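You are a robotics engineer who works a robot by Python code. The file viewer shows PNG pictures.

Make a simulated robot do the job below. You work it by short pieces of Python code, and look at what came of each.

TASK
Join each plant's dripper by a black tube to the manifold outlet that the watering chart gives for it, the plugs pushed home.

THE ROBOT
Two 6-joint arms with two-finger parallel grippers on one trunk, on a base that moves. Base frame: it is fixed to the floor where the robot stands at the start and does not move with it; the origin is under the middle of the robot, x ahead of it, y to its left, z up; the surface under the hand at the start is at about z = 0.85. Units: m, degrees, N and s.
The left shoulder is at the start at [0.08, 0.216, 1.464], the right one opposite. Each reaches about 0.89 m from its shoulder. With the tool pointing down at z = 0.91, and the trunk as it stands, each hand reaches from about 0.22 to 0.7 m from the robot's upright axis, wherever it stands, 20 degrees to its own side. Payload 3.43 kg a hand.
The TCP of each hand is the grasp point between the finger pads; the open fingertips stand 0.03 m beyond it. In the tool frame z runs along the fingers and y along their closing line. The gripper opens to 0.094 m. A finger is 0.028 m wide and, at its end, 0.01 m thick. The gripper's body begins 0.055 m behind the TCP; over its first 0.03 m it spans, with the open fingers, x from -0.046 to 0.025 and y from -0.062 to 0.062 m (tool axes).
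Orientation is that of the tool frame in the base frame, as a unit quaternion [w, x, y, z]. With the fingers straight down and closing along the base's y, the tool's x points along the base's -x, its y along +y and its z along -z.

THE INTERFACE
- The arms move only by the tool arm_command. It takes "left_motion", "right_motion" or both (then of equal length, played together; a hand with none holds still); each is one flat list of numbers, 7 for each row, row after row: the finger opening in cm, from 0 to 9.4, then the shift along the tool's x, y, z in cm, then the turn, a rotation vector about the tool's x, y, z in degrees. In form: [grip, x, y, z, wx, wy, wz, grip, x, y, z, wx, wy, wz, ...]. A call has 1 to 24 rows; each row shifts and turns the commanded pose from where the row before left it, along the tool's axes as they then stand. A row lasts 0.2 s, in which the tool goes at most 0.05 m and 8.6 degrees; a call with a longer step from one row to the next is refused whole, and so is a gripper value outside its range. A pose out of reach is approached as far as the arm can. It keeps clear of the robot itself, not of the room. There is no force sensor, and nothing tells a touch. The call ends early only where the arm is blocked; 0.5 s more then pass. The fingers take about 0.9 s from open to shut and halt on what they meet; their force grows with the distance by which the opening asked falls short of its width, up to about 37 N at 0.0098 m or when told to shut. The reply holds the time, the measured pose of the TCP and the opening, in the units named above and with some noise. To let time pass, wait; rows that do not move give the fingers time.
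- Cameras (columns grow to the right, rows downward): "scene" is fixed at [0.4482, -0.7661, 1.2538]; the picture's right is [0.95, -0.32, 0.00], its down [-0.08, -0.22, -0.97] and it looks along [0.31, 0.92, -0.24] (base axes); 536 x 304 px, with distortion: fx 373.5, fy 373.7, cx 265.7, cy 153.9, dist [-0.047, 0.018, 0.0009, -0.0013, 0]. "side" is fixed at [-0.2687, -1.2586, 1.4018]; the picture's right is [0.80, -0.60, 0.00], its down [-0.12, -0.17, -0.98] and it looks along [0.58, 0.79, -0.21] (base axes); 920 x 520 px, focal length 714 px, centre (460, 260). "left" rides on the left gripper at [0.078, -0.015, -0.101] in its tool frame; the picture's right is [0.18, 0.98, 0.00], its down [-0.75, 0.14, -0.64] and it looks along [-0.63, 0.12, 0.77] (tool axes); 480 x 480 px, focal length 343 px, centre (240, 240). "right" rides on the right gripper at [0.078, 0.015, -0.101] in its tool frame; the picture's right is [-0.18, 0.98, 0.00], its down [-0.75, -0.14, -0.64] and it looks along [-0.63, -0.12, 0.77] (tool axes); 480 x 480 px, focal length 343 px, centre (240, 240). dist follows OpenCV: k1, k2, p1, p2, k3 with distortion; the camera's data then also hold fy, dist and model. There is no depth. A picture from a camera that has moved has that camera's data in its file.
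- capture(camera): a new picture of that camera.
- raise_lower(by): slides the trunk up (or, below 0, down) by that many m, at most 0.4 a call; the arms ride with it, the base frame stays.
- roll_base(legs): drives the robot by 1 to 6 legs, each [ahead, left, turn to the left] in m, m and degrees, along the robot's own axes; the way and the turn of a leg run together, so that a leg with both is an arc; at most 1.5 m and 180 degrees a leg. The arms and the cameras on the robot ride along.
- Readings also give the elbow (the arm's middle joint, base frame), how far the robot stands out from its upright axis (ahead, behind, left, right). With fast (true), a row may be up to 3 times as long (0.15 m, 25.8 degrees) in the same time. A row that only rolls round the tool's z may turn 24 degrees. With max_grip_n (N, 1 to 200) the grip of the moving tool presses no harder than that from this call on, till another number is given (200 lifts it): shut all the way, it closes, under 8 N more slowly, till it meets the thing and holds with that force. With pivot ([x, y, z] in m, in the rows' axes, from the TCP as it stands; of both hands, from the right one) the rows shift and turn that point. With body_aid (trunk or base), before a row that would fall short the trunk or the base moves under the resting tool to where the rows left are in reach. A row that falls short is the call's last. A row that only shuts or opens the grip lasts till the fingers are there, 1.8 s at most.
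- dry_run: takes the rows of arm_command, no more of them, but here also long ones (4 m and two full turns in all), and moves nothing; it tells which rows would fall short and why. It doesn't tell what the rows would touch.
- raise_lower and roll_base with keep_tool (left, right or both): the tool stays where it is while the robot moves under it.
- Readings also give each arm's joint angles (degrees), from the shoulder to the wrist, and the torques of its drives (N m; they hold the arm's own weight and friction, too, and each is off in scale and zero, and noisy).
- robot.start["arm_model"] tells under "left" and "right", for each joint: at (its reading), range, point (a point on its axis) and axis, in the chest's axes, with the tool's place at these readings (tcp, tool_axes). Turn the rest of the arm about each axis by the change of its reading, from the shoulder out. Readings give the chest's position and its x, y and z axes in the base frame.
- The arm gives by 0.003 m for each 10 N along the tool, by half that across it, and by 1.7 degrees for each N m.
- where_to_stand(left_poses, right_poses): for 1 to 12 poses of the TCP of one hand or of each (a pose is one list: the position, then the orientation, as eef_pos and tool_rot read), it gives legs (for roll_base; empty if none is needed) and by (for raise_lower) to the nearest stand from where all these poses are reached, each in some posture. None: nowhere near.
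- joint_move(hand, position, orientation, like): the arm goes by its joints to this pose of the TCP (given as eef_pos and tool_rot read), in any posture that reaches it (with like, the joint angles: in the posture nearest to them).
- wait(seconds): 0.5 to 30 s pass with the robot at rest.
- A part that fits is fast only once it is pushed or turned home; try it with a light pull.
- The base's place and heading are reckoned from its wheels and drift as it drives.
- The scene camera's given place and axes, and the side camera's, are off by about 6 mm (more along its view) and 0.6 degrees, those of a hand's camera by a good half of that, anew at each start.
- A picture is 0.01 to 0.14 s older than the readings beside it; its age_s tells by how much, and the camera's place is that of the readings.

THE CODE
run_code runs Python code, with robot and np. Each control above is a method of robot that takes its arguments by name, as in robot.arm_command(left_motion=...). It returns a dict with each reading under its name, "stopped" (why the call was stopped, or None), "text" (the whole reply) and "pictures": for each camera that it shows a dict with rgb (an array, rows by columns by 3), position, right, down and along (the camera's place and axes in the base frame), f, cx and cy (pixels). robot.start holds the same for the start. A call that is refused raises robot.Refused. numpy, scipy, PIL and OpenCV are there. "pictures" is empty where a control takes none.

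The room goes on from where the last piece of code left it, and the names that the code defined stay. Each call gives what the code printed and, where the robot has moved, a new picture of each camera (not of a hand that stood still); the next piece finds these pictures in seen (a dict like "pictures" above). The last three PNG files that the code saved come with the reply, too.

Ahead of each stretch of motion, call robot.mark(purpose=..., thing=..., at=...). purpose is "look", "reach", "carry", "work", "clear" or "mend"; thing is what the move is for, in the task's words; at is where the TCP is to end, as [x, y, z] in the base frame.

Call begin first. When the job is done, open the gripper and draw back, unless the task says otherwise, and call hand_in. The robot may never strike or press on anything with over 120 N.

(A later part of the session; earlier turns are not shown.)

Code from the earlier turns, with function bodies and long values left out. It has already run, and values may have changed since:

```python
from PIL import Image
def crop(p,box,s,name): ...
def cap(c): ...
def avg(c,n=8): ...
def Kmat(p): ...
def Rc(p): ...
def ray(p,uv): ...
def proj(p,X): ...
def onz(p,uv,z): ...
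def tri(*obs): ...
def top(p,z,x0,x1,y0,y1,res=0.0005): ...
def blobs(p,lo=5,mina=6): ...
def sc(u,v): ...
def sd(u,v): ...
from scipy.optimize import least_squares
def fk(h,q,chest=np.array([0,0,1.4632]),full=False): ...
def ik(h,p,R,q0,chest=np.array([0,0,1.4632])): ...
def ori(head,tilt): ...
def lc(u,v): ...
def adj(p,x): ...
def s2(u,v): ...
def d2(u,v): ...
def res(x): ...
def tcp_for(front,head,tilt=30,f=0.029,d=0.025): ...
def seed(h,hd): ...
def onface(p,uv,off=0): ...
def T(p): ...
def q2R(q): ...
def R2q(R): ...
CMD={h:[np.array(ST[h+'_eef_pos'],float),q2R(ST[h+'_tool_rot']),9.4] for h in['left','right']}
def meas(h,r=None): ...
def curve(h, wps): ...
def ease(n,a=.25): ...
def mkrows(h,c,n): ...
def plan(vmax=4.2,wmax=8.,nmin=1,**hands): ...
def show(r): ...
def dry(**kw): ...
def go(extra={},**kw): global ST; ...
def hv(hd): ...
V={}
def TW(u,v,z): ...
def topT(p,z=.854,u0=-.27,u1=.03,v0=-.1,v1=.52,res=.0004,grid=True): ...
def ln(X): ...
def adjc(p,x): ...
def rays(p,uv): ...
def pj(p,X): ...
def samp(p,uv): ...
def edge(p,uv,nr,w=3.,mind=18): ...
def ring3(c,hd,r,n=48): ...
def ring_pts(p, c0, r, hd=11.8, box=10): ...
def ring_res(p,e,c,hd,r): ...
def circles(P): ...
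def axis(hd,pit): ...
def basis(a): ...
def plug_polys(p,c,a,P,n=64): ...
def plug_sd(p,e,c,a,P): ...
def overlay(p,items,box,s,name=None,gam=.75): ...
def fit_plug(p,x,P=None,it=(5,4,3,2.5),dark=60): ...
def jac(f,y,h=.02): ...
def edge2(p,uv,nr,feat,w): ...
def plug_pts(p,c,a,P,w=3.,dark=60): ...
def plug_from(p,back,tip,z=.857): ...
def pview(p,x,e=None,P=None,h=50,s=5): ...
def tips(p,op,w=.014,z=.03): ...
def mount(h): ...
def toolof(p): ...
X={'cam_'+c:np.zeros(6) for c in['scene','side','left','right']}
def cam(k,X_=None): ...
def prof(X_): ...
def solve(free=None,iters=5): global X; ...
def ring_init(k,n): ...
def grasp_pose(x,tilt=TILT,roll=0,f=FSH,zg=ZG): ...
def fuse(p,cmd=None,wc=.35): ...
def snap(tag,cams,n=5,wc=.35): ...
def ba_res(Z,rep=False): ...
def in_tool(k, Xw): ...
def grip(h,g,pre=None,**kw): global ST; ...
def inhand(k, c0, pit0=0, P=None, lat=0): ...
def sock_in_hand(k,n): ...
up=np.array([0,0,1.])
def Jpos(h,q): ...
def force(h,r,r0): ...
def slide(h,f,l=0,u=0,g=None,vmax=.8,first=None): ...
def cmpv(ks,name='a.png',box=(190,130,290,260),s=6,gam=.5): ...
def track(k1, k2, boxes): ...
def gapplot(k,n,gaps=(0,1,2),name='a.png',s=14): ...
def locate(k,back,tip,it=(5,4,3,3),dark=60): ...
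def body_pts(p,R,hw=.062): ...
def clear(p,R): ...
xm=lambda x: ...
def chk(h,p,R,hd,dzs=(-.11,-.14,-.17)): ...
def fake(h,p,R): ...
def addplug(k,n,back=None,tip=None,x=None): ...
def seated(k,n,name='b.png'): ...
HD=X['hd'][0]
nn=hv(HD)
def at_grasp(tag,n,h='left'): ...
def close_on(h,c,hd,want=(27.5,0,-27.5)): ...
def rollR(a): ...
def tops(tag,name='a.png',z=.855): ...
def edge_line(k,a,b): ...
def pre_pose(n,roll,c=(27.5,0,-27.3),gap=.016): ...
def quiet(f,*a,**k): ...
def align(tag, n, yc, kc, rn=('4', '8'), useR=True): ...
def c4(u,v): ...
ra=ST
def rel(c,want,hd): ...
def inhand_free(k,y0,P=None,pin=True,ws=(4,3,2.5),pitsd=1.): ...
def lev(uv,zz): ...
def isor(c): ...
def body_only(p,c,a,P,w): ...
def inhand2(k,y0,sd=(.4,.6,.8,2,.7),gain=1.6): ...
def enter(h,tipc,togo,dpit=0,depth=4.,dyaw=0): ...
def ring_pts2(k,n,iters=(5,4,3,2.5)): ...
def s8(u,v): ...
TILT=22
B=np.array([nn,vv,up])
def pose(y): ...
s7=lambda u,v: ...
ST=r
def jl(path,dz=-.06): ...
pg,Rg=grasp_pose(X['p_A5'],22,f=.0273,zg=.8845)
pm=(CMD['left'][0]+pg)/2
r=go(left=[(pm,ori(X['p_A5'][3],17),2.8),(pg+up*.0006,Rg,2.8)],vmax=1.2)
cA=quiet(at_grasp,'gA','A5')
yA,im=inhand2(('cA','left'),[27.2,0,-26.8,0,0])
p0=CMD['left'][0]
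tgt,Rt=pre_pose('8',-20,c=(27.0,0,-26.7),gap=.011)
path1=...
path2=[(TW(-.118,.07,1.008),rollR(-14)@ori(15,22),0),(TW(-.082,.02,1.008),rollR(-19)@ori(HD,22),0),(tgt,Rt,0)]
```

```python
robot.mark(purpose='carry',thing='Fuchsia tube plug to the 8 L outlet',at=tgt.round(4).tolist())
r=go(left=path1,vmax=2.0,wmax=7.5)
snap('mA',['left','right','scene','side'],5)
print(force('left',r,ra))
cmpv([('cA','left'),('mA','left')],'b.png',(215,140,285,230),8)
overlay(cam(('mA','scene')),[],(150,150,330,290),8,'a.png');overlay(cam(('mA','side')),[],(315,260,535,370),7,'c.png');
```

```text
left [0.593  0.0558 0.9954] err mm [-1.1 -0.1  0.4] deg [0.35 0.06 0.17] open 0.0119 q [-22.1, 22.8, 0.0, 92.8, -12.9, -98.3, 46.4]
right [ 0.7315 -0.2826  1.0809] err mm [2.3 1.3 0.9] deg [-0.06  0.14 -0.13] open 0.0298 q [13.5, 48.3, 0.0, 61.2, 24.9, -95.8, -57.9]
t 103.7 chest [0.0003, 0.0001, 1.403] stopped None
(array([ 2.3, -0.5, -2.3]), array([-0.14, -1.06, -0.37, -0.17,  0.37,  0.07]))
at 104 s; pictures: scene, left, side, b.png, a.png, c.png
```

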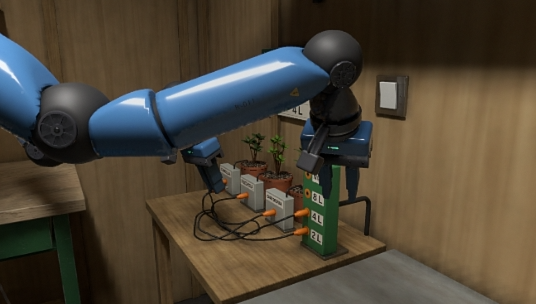

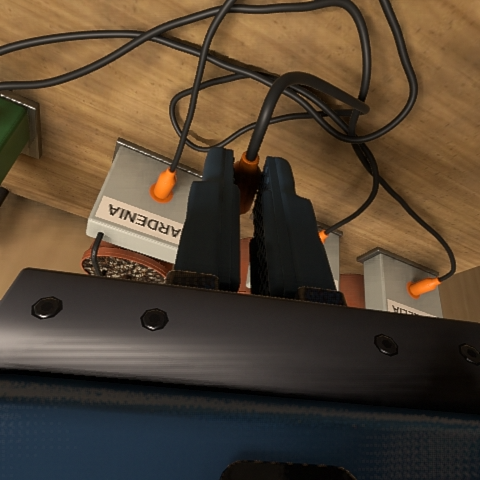

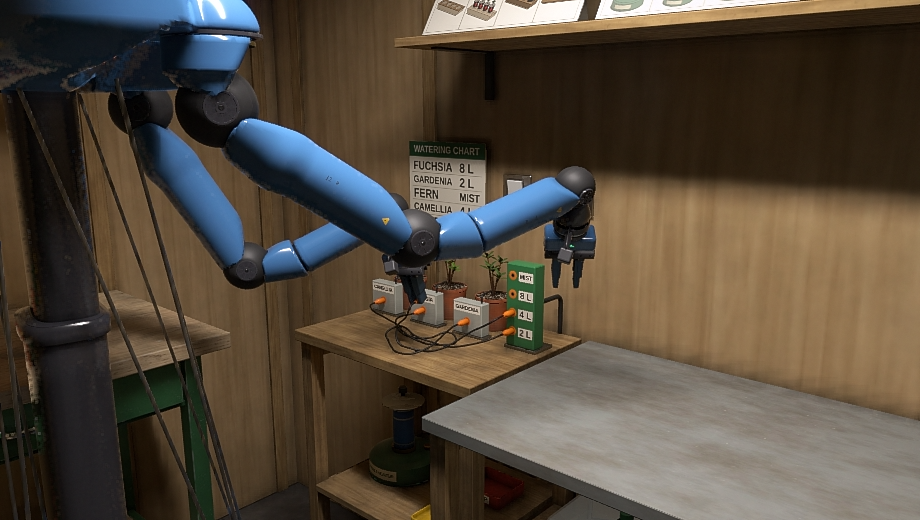

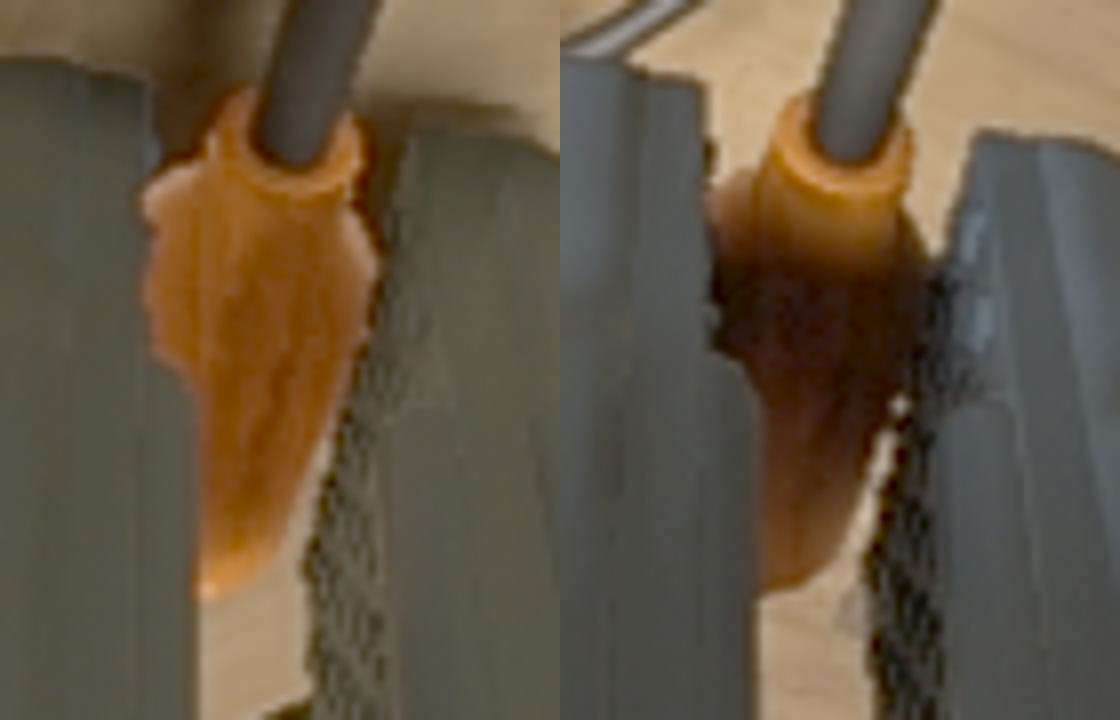

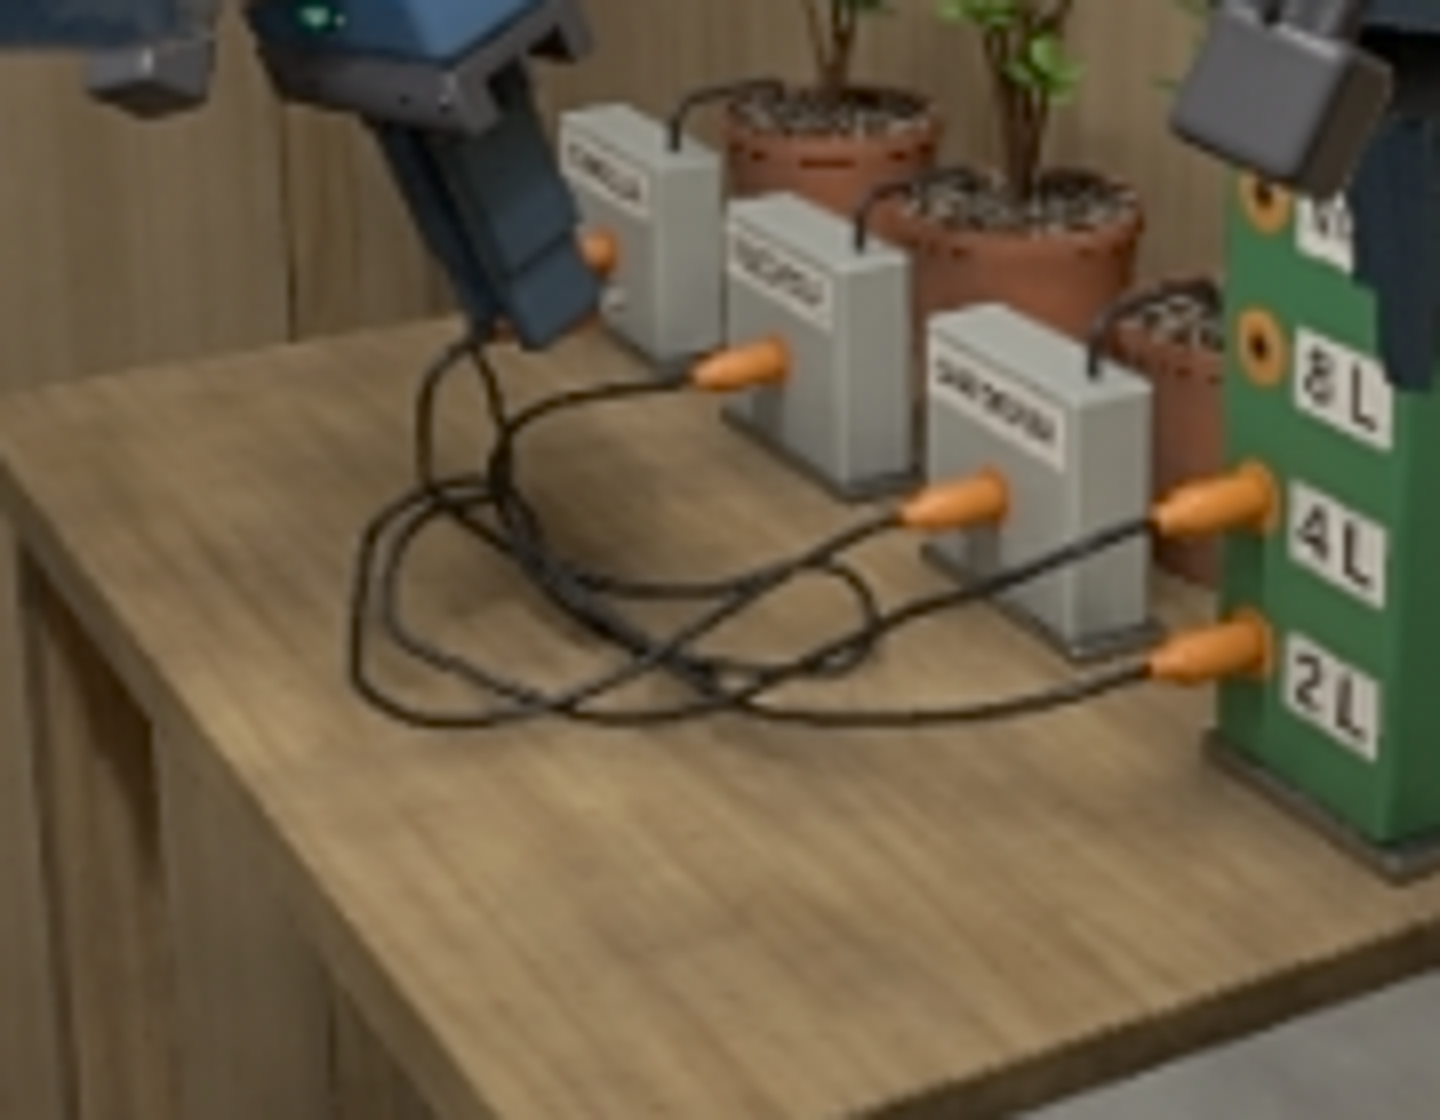

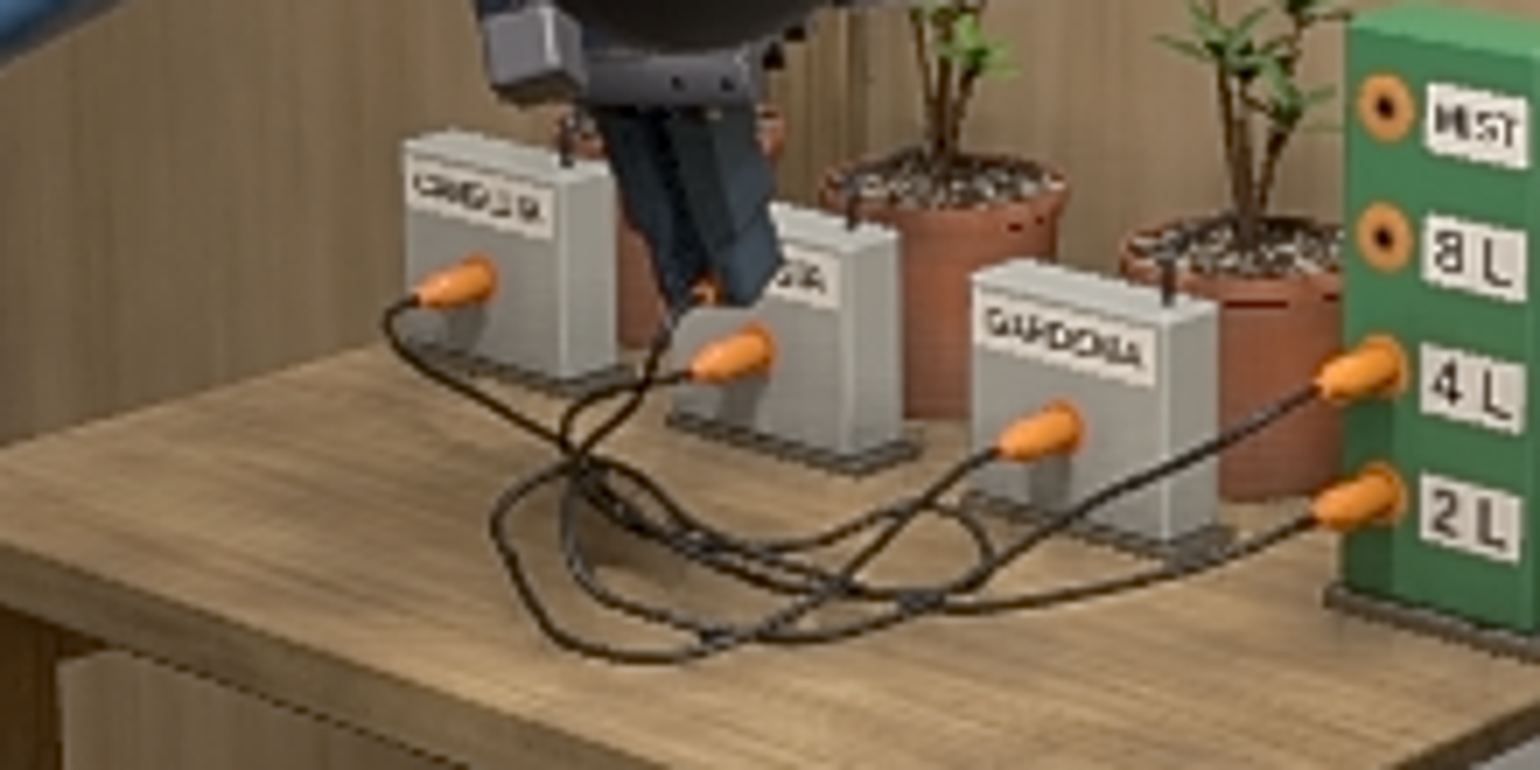

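```python
r0=go(left=path2,vmax=1.8)
snap('a1',['left','scene','side'],6);snap('a1',['right'],6,wc=0)
print(force('left',r0,ra))
cmpv([('cA','left'),('a1','left')],'b.png',(215,140,285,260),8)
overlay(cam(('a1','scene')),[],(150,150,330,290),7,'a.png');Image.fromarray(V['a1','right']['rgb']).crop((280,40,480,280)).resize((1000,1200),Image.BICUBIC).save('c.png')
```

```text
left [ 0.725  -0.0729  1.0071] err mm [-0.7 -1.6 -0.5] deg [-0.06  0.14  0.1 ] open 0.0119 q [-23.3, 45.9, 0.0, 52.2, 3.0, -68.9, 38.5]
right [ 0.7315 -0.2827  1.0808] err mm [2.3 1.2 0.8] deg [-0.06  0.14 -0.13] open 0.0298 q [13.5, 48.3, 0.0, 61.2, 24.9, -95.8, -57.9]
t 107.4 chest [0.0003, 0.0, 1.403] stopped None
(array([ 1.1, -1.1,  4.3]), array([-0.32,  5.03,  1.03,  0.03,  0.64,  0.04]))
at 108 s; pictures: scene, left, side, b.png, a.png, c.png
```

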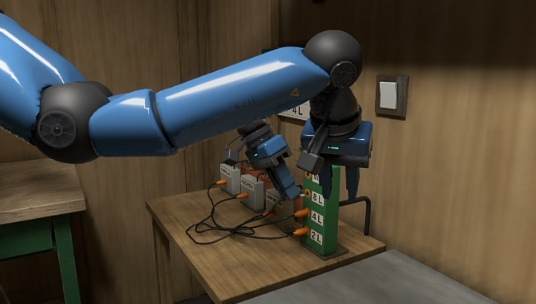

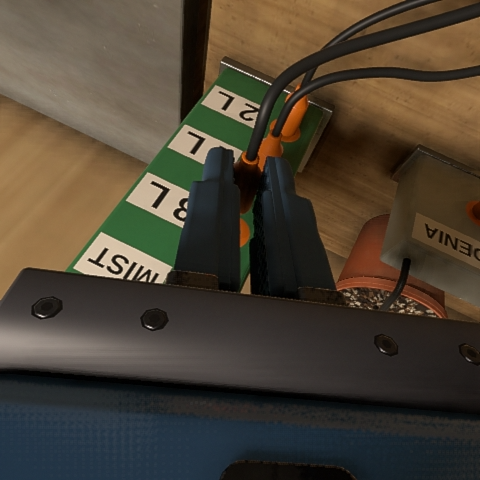

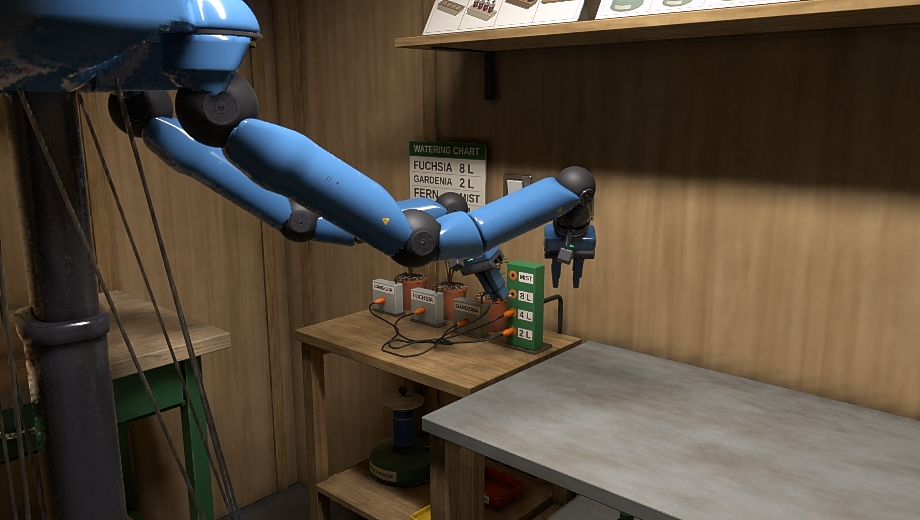

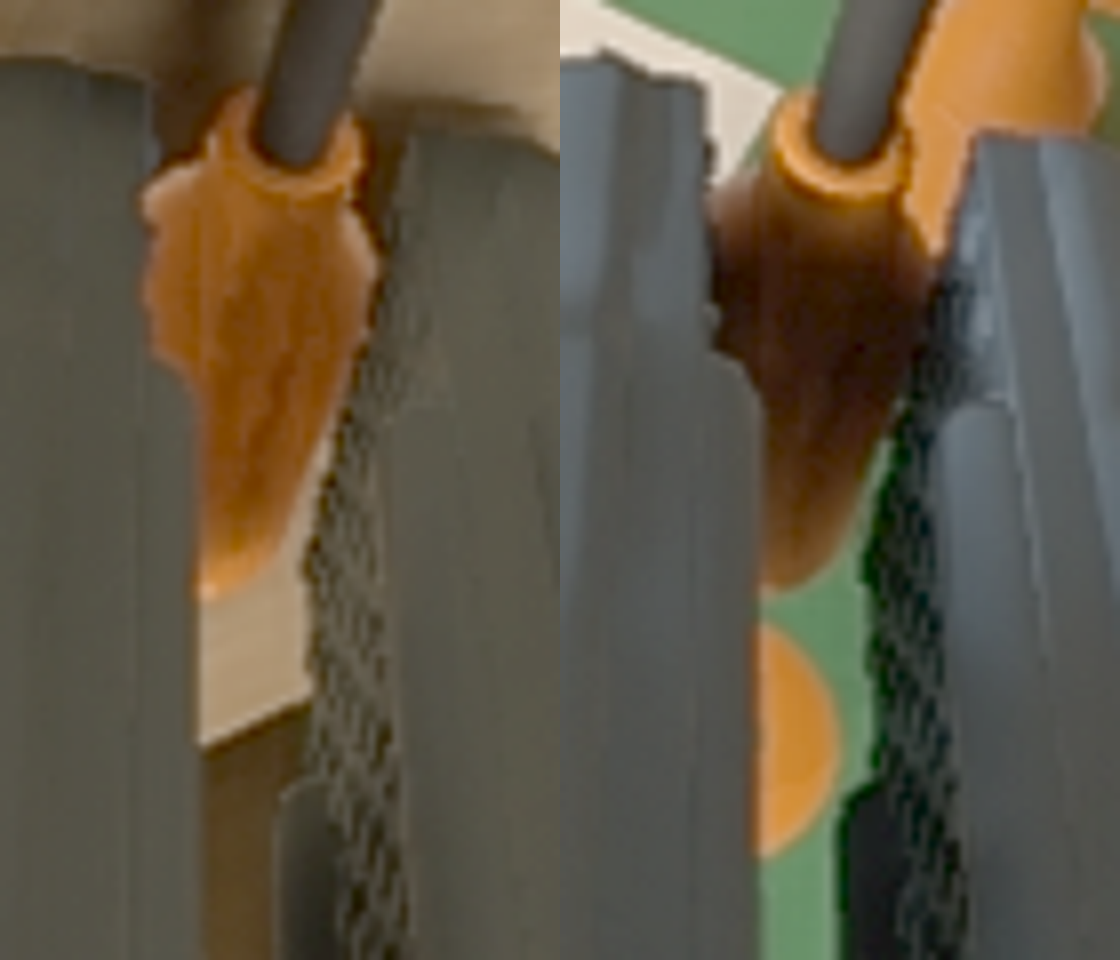

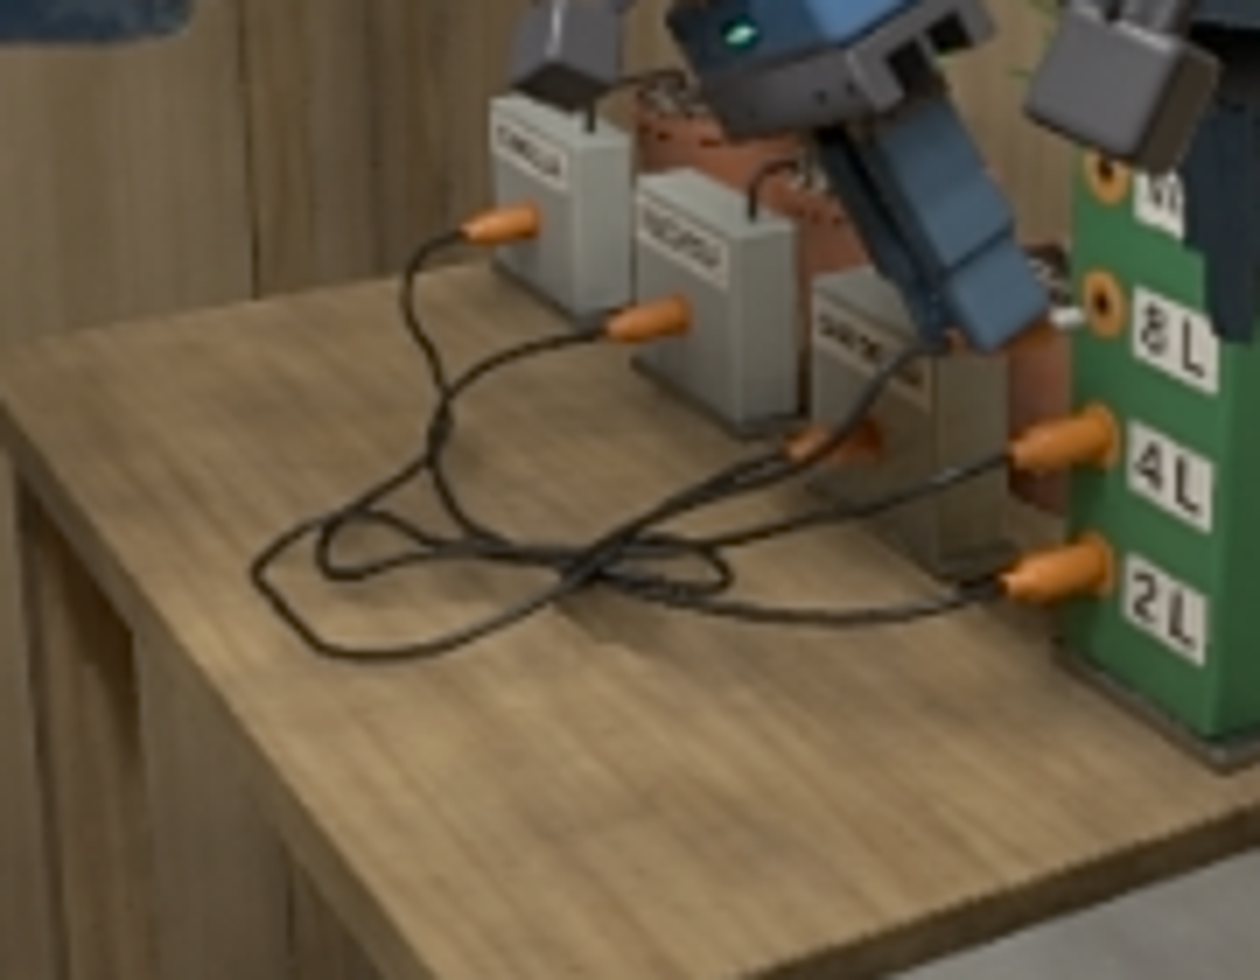

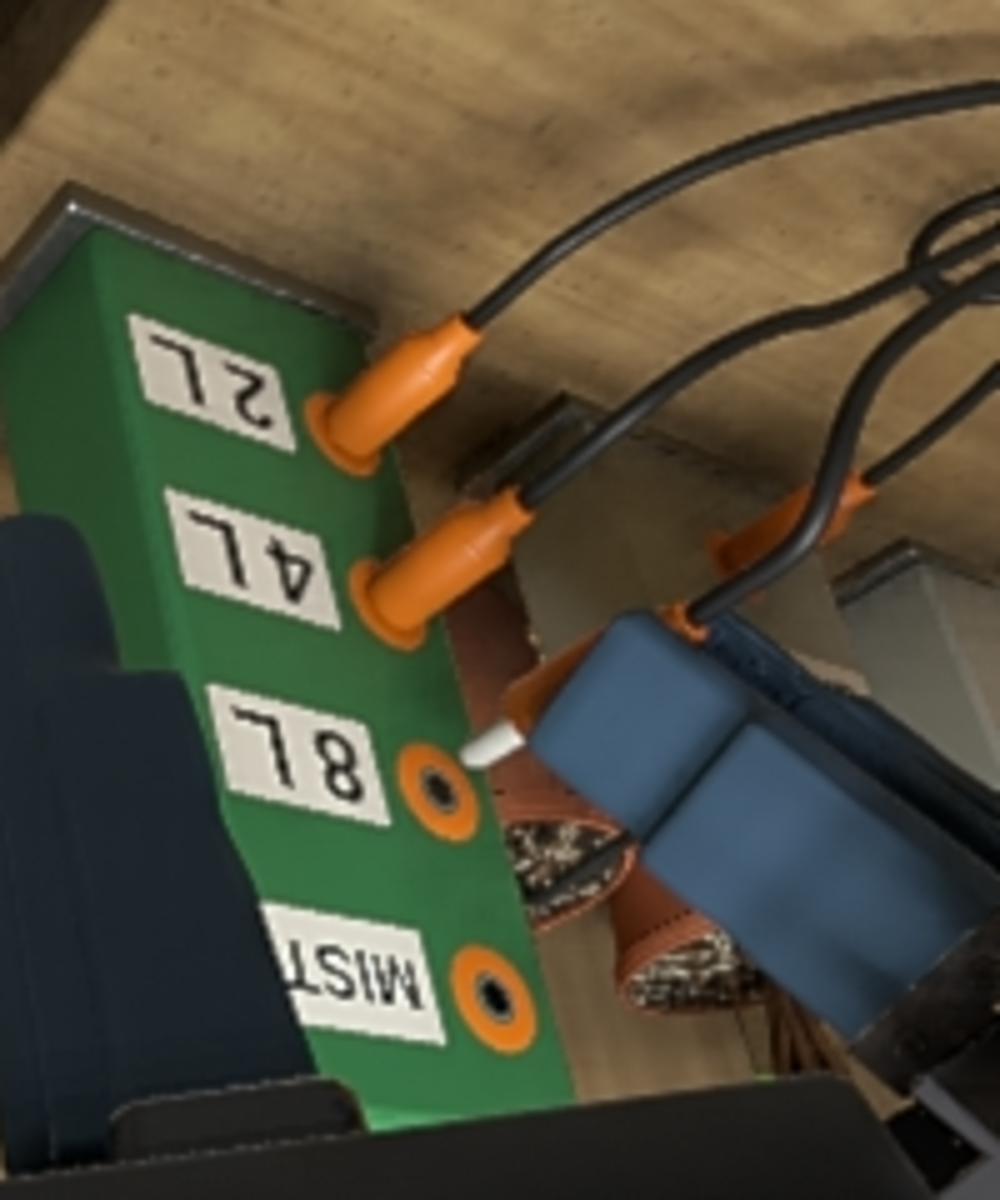

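```python
y=align('a1','8',yA,('cA','left'),rn=('8','mist'))
kl,kr=('a1','left'),('a1','right');pl,pr=cam(kl),cam(kr);P=prof(X);c0=X['s_8']*.001
def pose(y): return c0+B.T@y[:3]*.001,axis(HD+y[3],y[4])
u=pj(pr,c0-.022*nn)[0].astype(int)
a=overlay(pr,[(h,(0,255,0),1) for h in plug_polys(pr,*pose(y),P)]+[(pj(pr,[c0,c0-.07*nn]),(255,255,0),1),(pj(pr,ring3(c0,HD,.0106)),(0,255,255),1)],tuple(np.r_[u-34,u+34]),12,gam=.8)
b=overlay(pr,[],tuple(np.r_[u-34,u+34]),12,gam=.8)
Image.fromarray(np.hstack([np.array(a),np.array(b)])).save('b.png')
y3,im=inhand2(kl,yA);print(y3.round(2))
```

```text
arc 31
left only: shoulder [-25.4   -0.97  -0.56   0.25   2.9 ] tip [-0.92  0.13]
both: shoulder [-23.58  -1.06  -1.93   0.4    1.4 ] tip [-0.97 -1.59] 22
[ 26.9   -0.27 -26.29   7.94  -1.62]
at 108 s; pictures: a.png, b.png
```

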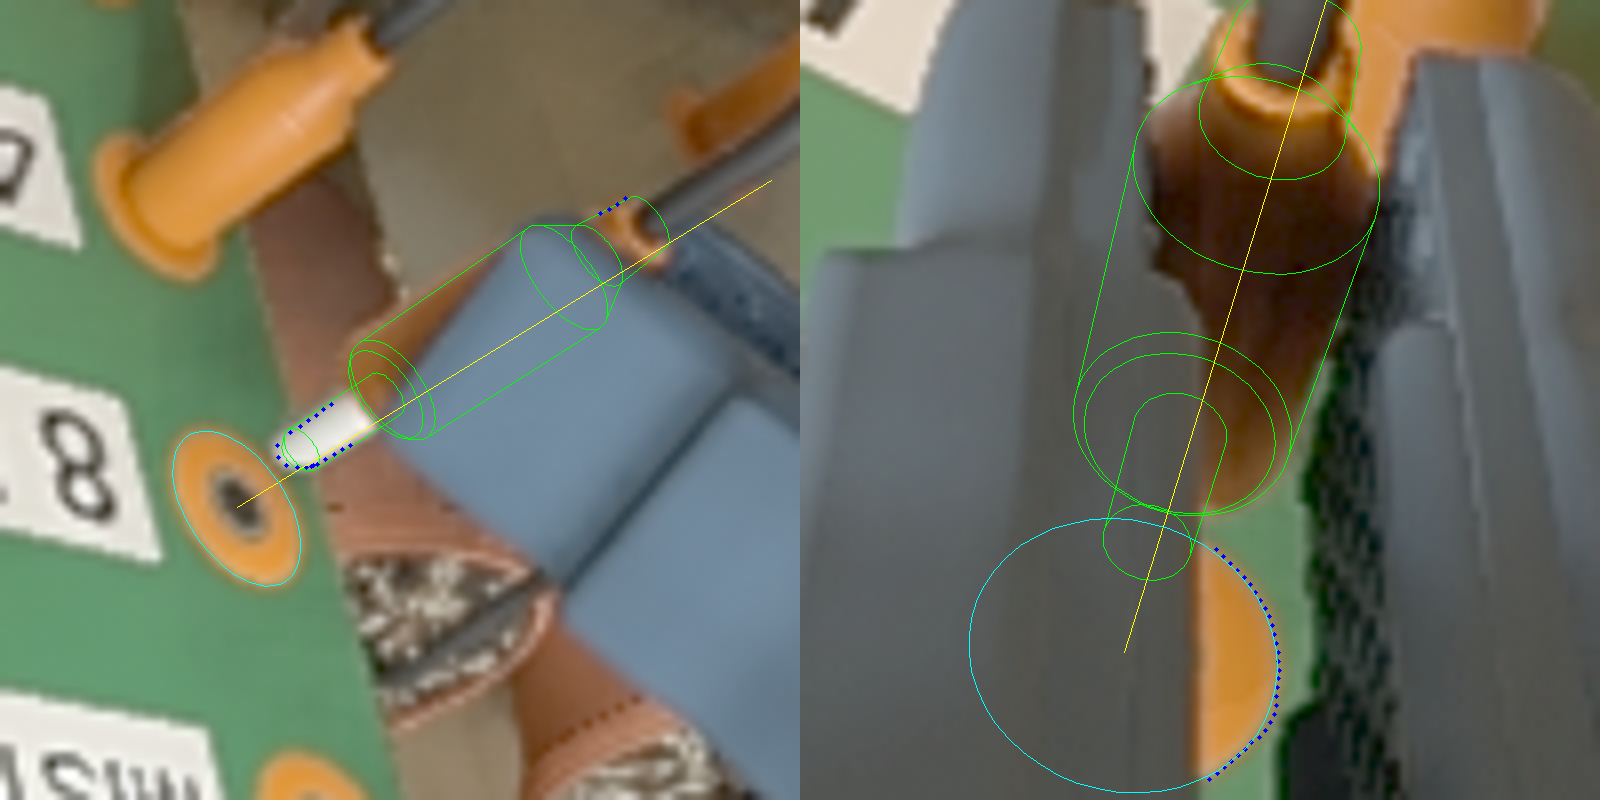

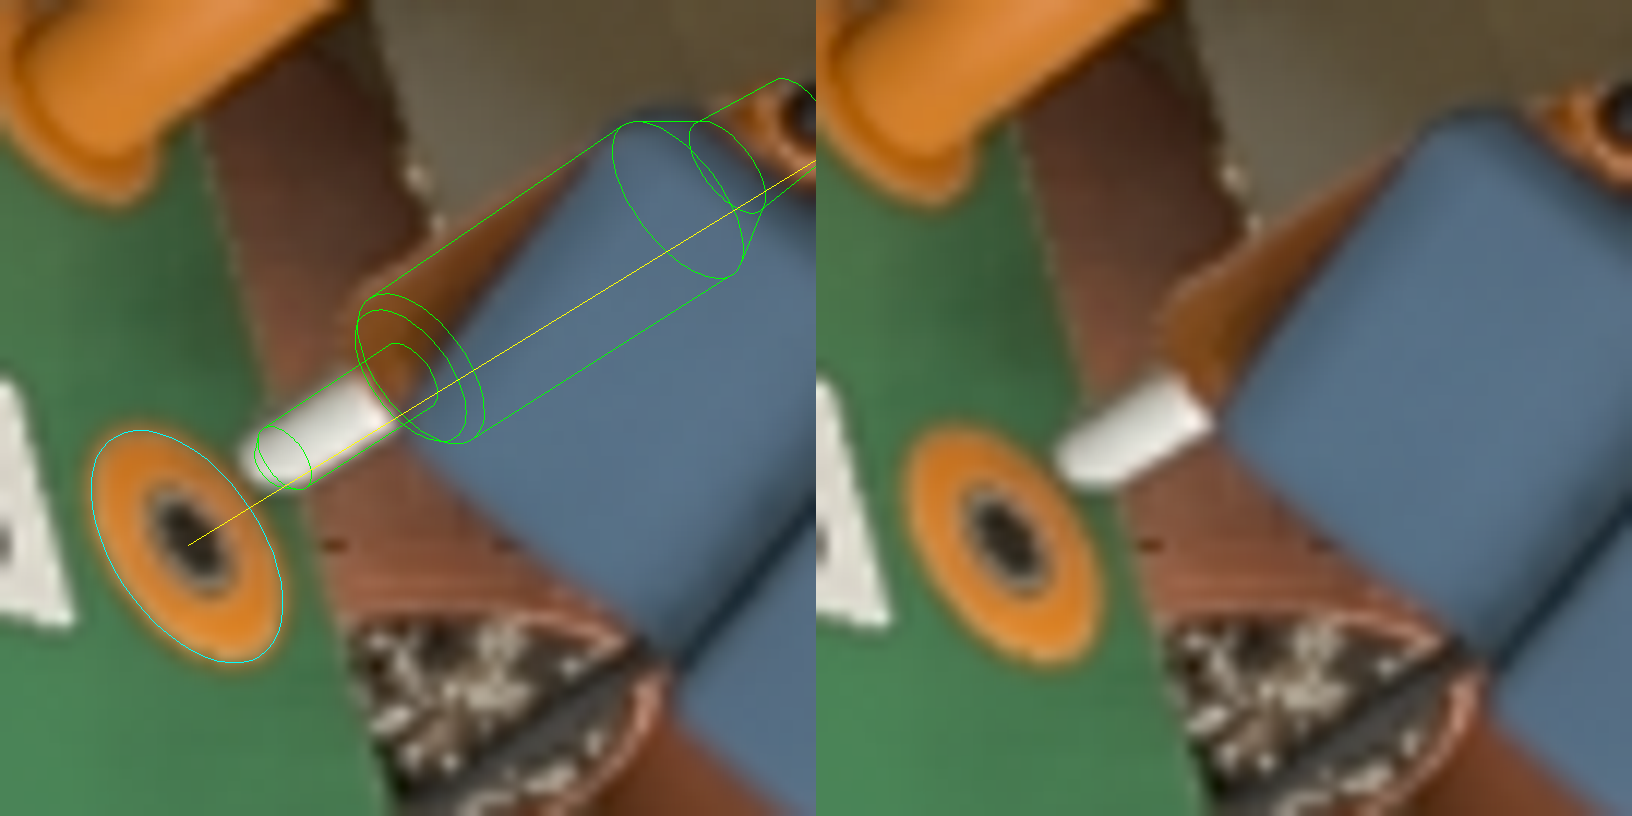

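```python
def align2(tag,n,y,kc,yc,dx=0):
    kl,kr=(tag,'left'),(tag,'right');pl,pr=cam(kl),cam(kr);P=prof(X);c0=X['s_'+n]*.001
    def pose(y): return c0+B.T@y[:3]*.001,axis(HD+y[3],y[4])
    q=adjc(V[kc],X['cam_left']);t,R=toolof(V[kc]);Mx=R@ori(0,TILT).T;eL=plug_pts(q,t+Mx@yc[:3]*.001,Mx@axis(yc[4],yc[3]),P,2.5)+[dx,0]
    y=np.array(y,float);y0=y.copy()
    for w in(3.5,3,2.5,2):
        eR=plug_pts(pr,*pose(y),P,w);c,a=pose(y);u0,u1=pj(pr,[c,c+a*.0136]);s_=(eR-u0)@(u1-u0)/((u1-u0)@(u1-u0));eR=eR[((s_>.45)&(s_<(-y[0]/13.6-.3)))|(s_<-2.1)]
        f=lambda y:np.r_[plug_sd(pl,eL,*pose(y),P).min(0)/.6/np.sqrt(len(eL)/4),plug_sd(pr,eR,*pose(y),P).min(0)/.25/np.sqrt(max(len(eR),6)/8),(y-y0)/[3,2,3,1.5,3]]
        y=least_squares(f,y,jac=lambda y:jac(f,y),loss='soft_l1').x
    print('shoulder',y.round(2),'tip',(y[1:3]+np.radians(y[3:])*13.6).round(2),len(eR))
    u=pj(pr,c0+(y[0]*.5-12)*.001*nn)[0].astype(int)
    a=overlay(pr,[(h,(0,255,0),1) for h in plug_polys(pr,*pose(y),P)]+[(eR,(0,0,255),0),(pj(pr,[c0,c0-.07*nn]),(255,255,0),1),(pj(pr,ring3(c0,HD,.0106)),(0,255,255),1)],tuple(np.r_[u-40,u+40]),10,gam=.8)
    b=overlay(pl,[(h,(0,255,0),1) for h in plug_polys(pl,*pose(y),P)]+[(pj(pl,[c0,c0-.07*nn]),(255,255,0),1),(pj(pl,ring3(c0,HD,.0105)),(0,255,255),1)],(190,150,290,250),8,gam=.5)
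    Image.fromarray(np.hstack([np.array(a),np.array(b)])).save('a.png');return y
ya=align2('a1','8',[-22.3,-1.06,-2.5,.4,1.],('cA','left'),yA,dx=-.4)
```

```text
shoulder [-22.73  -1.09  -2.12   0.78   0.75] tip [-0.91 -1.94] 20
at 108 s; pictures: a.png
```

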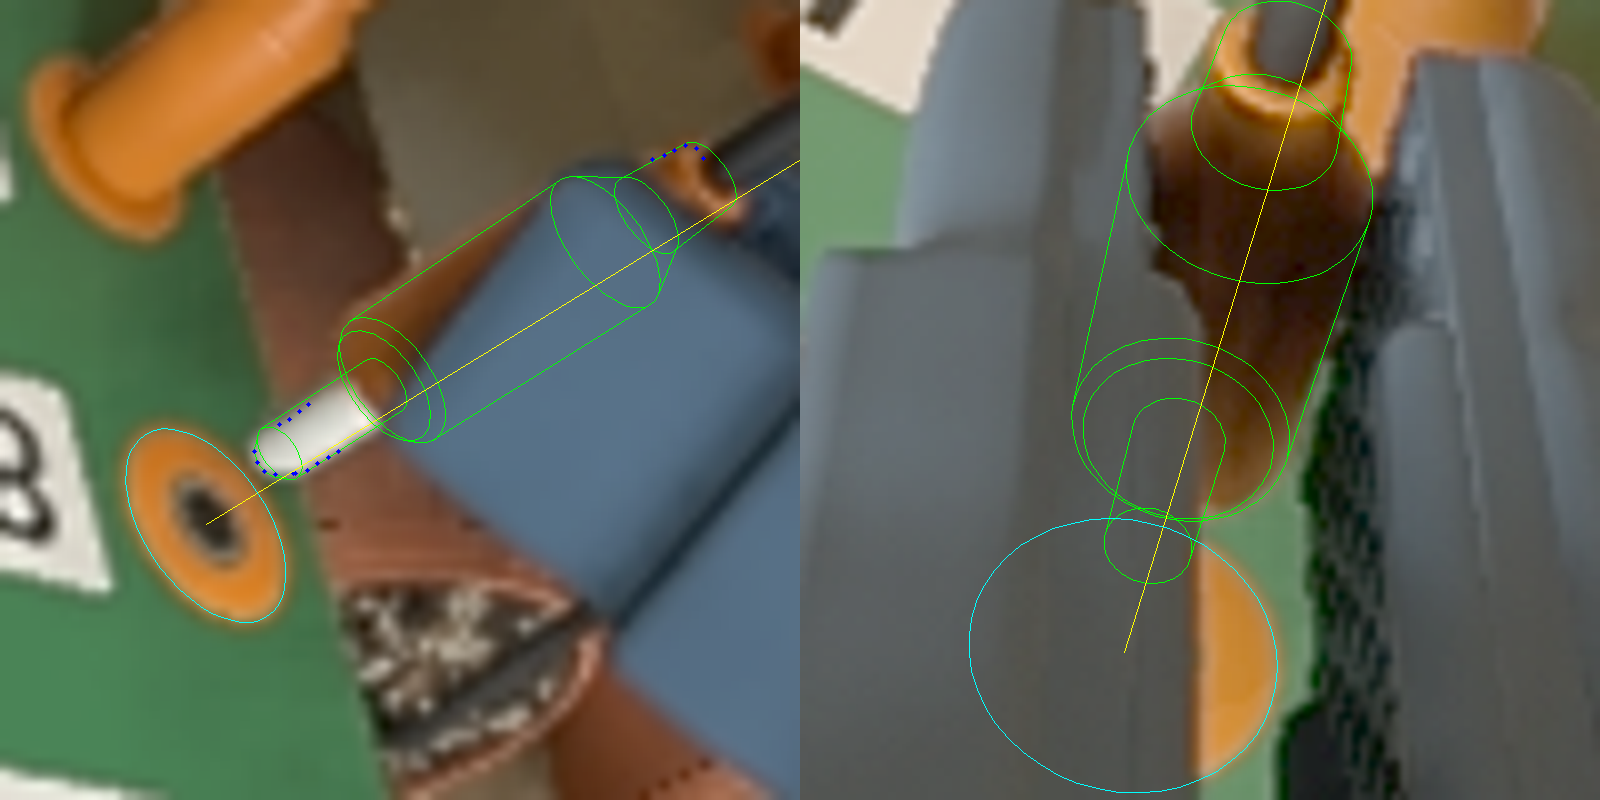

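```python
robot.mark(purpose='work',thing='Fuchsia tube plug into the 8 L outlet',at=(CMD['left'][0]+nn*.023+up*.0017).round(4).tolist())
r1=slide('left',12.3,.6,1.7,first=5.5,vmax=.7)
print(force('left',r1,r0))
snap('a2',['left'],6);snap('a2',['right'],6,wc=0)
y=quiet(align,'a2','8',yA,('cA','left'),('mist',));print(y.round(2))
ya=align2('a2','8',[-10.8,-.2,-.3,.5,.8],('cA','left'),yA,dx=-.4)
cmpv([('a1','left'),('a2','left')],'b.png',(215,140,285,250),8)
```

```text
left [ 0.7365 -0.0687  1.0096] err mm [-1.2 -0.4  0.3] deg [0.01 0.28 0.22] open 0.0119 q [-22.6, 48.5, 0.0, 47.8, 3.3, -67.2, 37.6]
right [ 0.7316 -0.2826  1.0808] err mm [2.4 1.3 0.8] deg [-0.06  0.27  0.11] open 0.0298 q [13.5, 48.3, 0.0, 61.2, 24.9, -95.8, -57.9]
t 108.4 chest [0.0004, 0.0001, 1.403] stopped None
(array([ 1.5, -1. , -0.2]), array([-0.03,  1.51, -0.42, -0.01,  0.28, -0.02]))
[-12.28   0.65   0.36   1.42   0.13]
shoulder [-9.27  0.09 -1.8   0.75 -2.46] tip [ 0.27 -2.38] 8
at 109 s; pictures: scene, left, side, a.png, b.png
```

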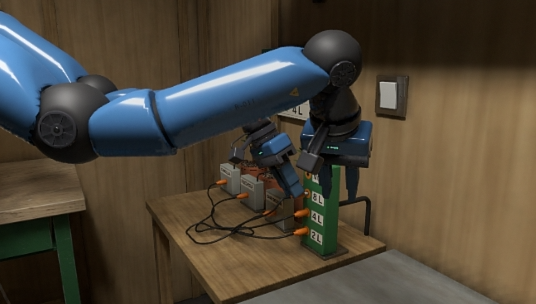

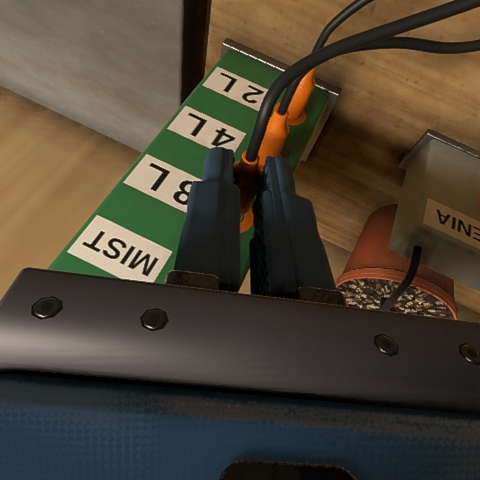

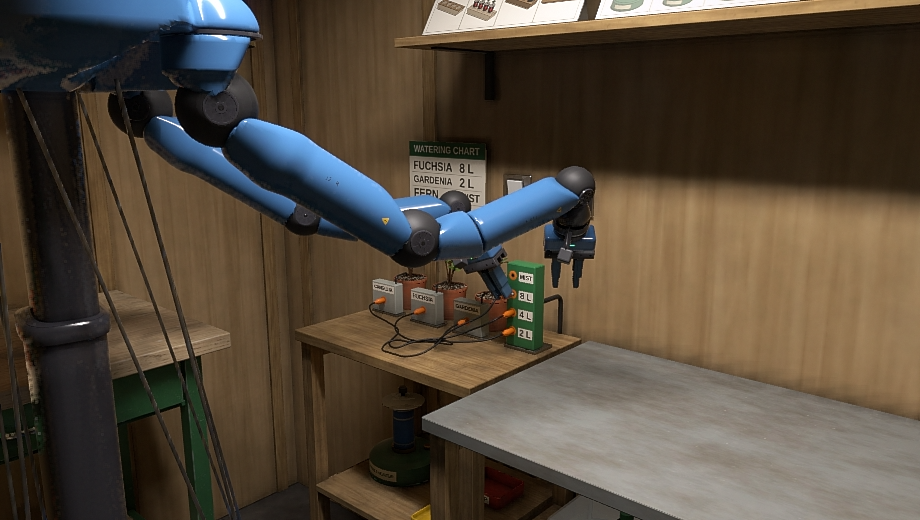

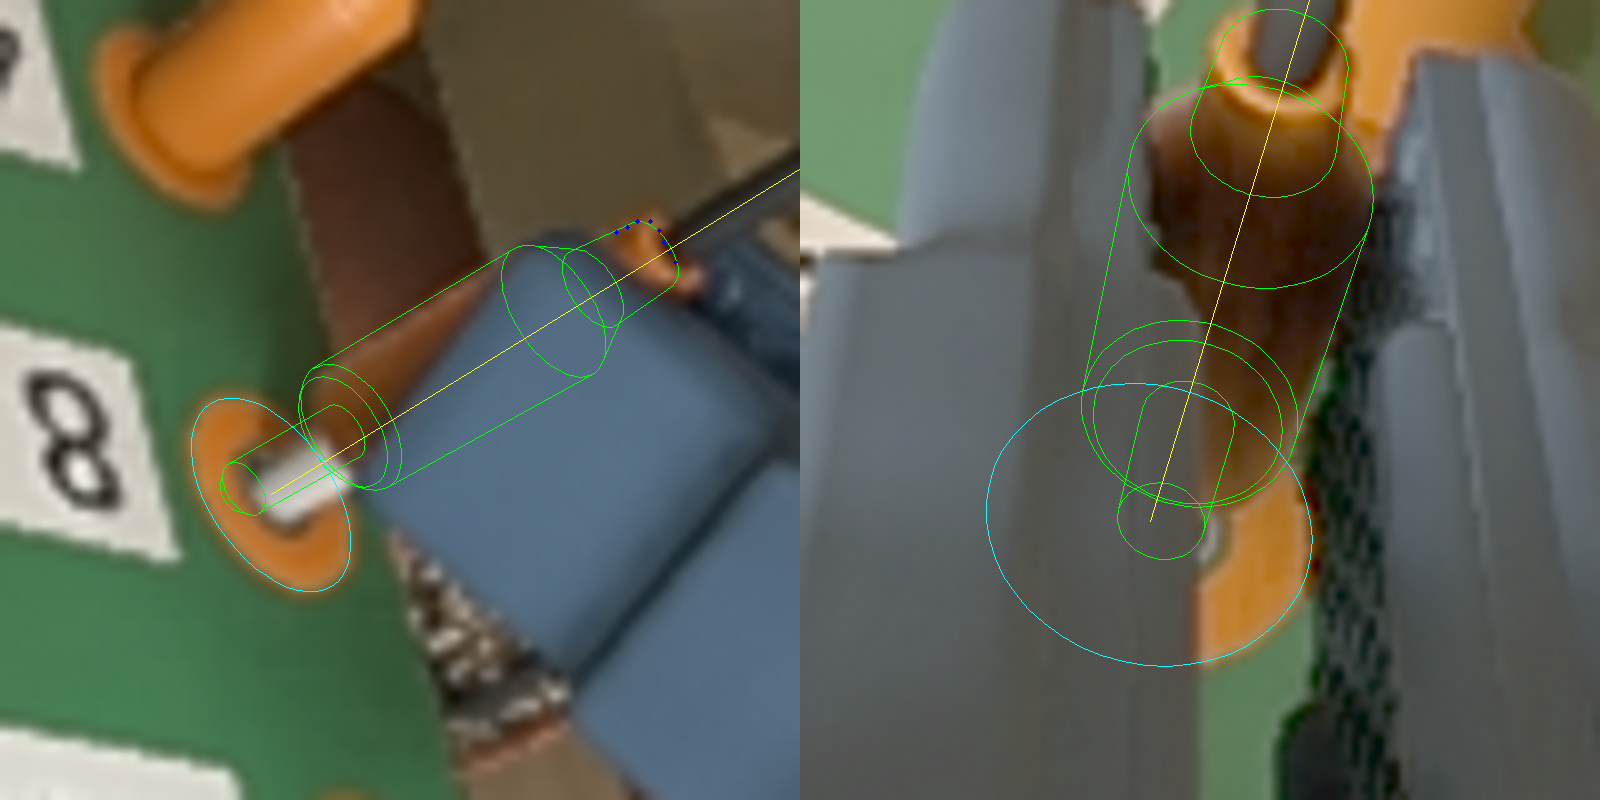

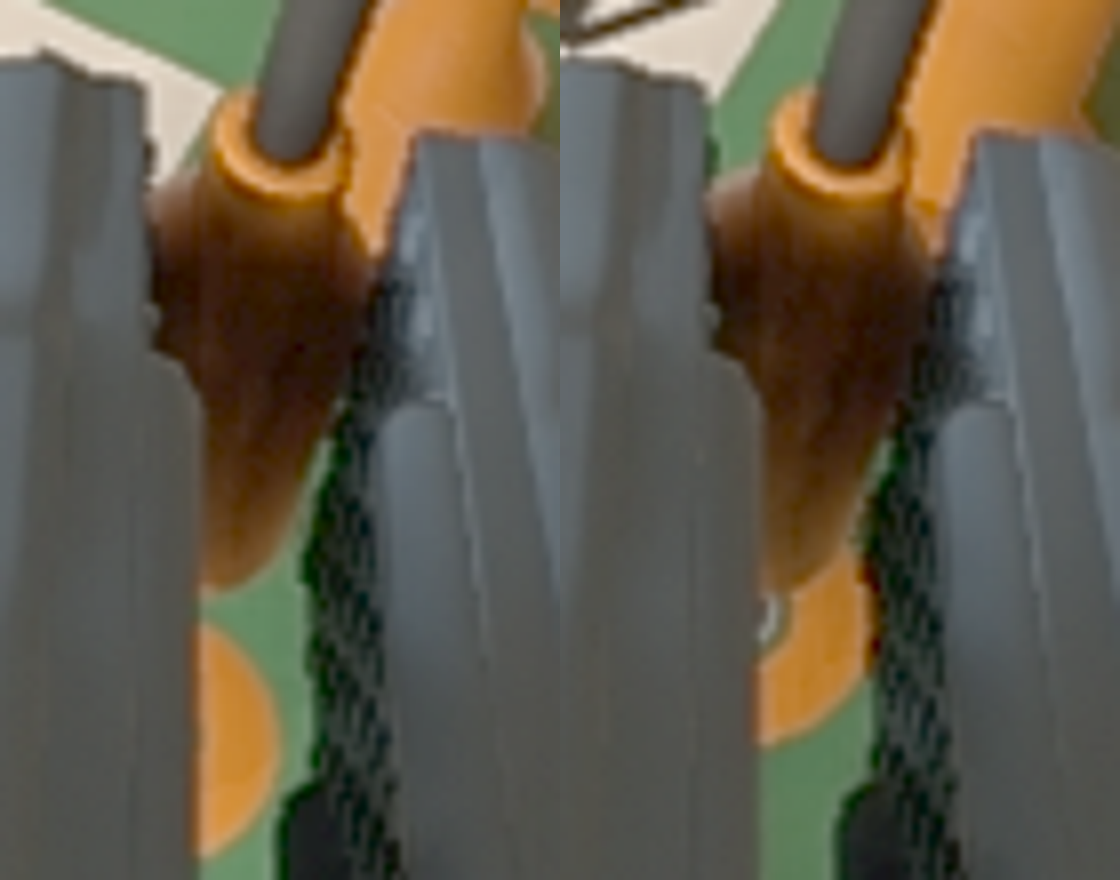

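```python
r2=slide('left',17.8,-.2,-.1,vmax=.6)
print(force('left',r2,r1),force('left',r2,r0))
snap('a3',['left','right'],6,wc=0)
cmpv([('a2','left'),('a3','left')],'b.png',(215,140,285,250),8)
cmpv([('a2','right'),('a3','right')],'a.png',(345,135,425,215),10)
```

```text
left [ 0.7483 -0.0661  1.0099] err mm [-6.9 -1.1  0.7] deg [ 0.    0.82 -0.1 ] open 0.0119 q [-21.8, 52.8, 0.0, 39.2, 4.2, -63.9, 36.4]
right [ 0.7289 -0.2824  1.0816] err mm [-0.3  1.5  1.6] deg [-0.09  0.13 -0.03] open 0.0298 q [13.5, 48.2, 0.0, 61.3, 24.9, -95.8, -57.9]
t 109.7 chest [-0.0018, 0.0001, 1.4026] stopped None
(array([13.3, -2.1,  1. ]), array([ 4.48,  6.  ,  2.57, -0.9 ,  2.35, -0.08])) (array([14.7, -3. ,  1. ]), array([ 4.45,  7.51,  2.15, -0.91,  2.63, -0.1 ]))
at 110 s; pictures: scene, left, side, b.png, a.png
```

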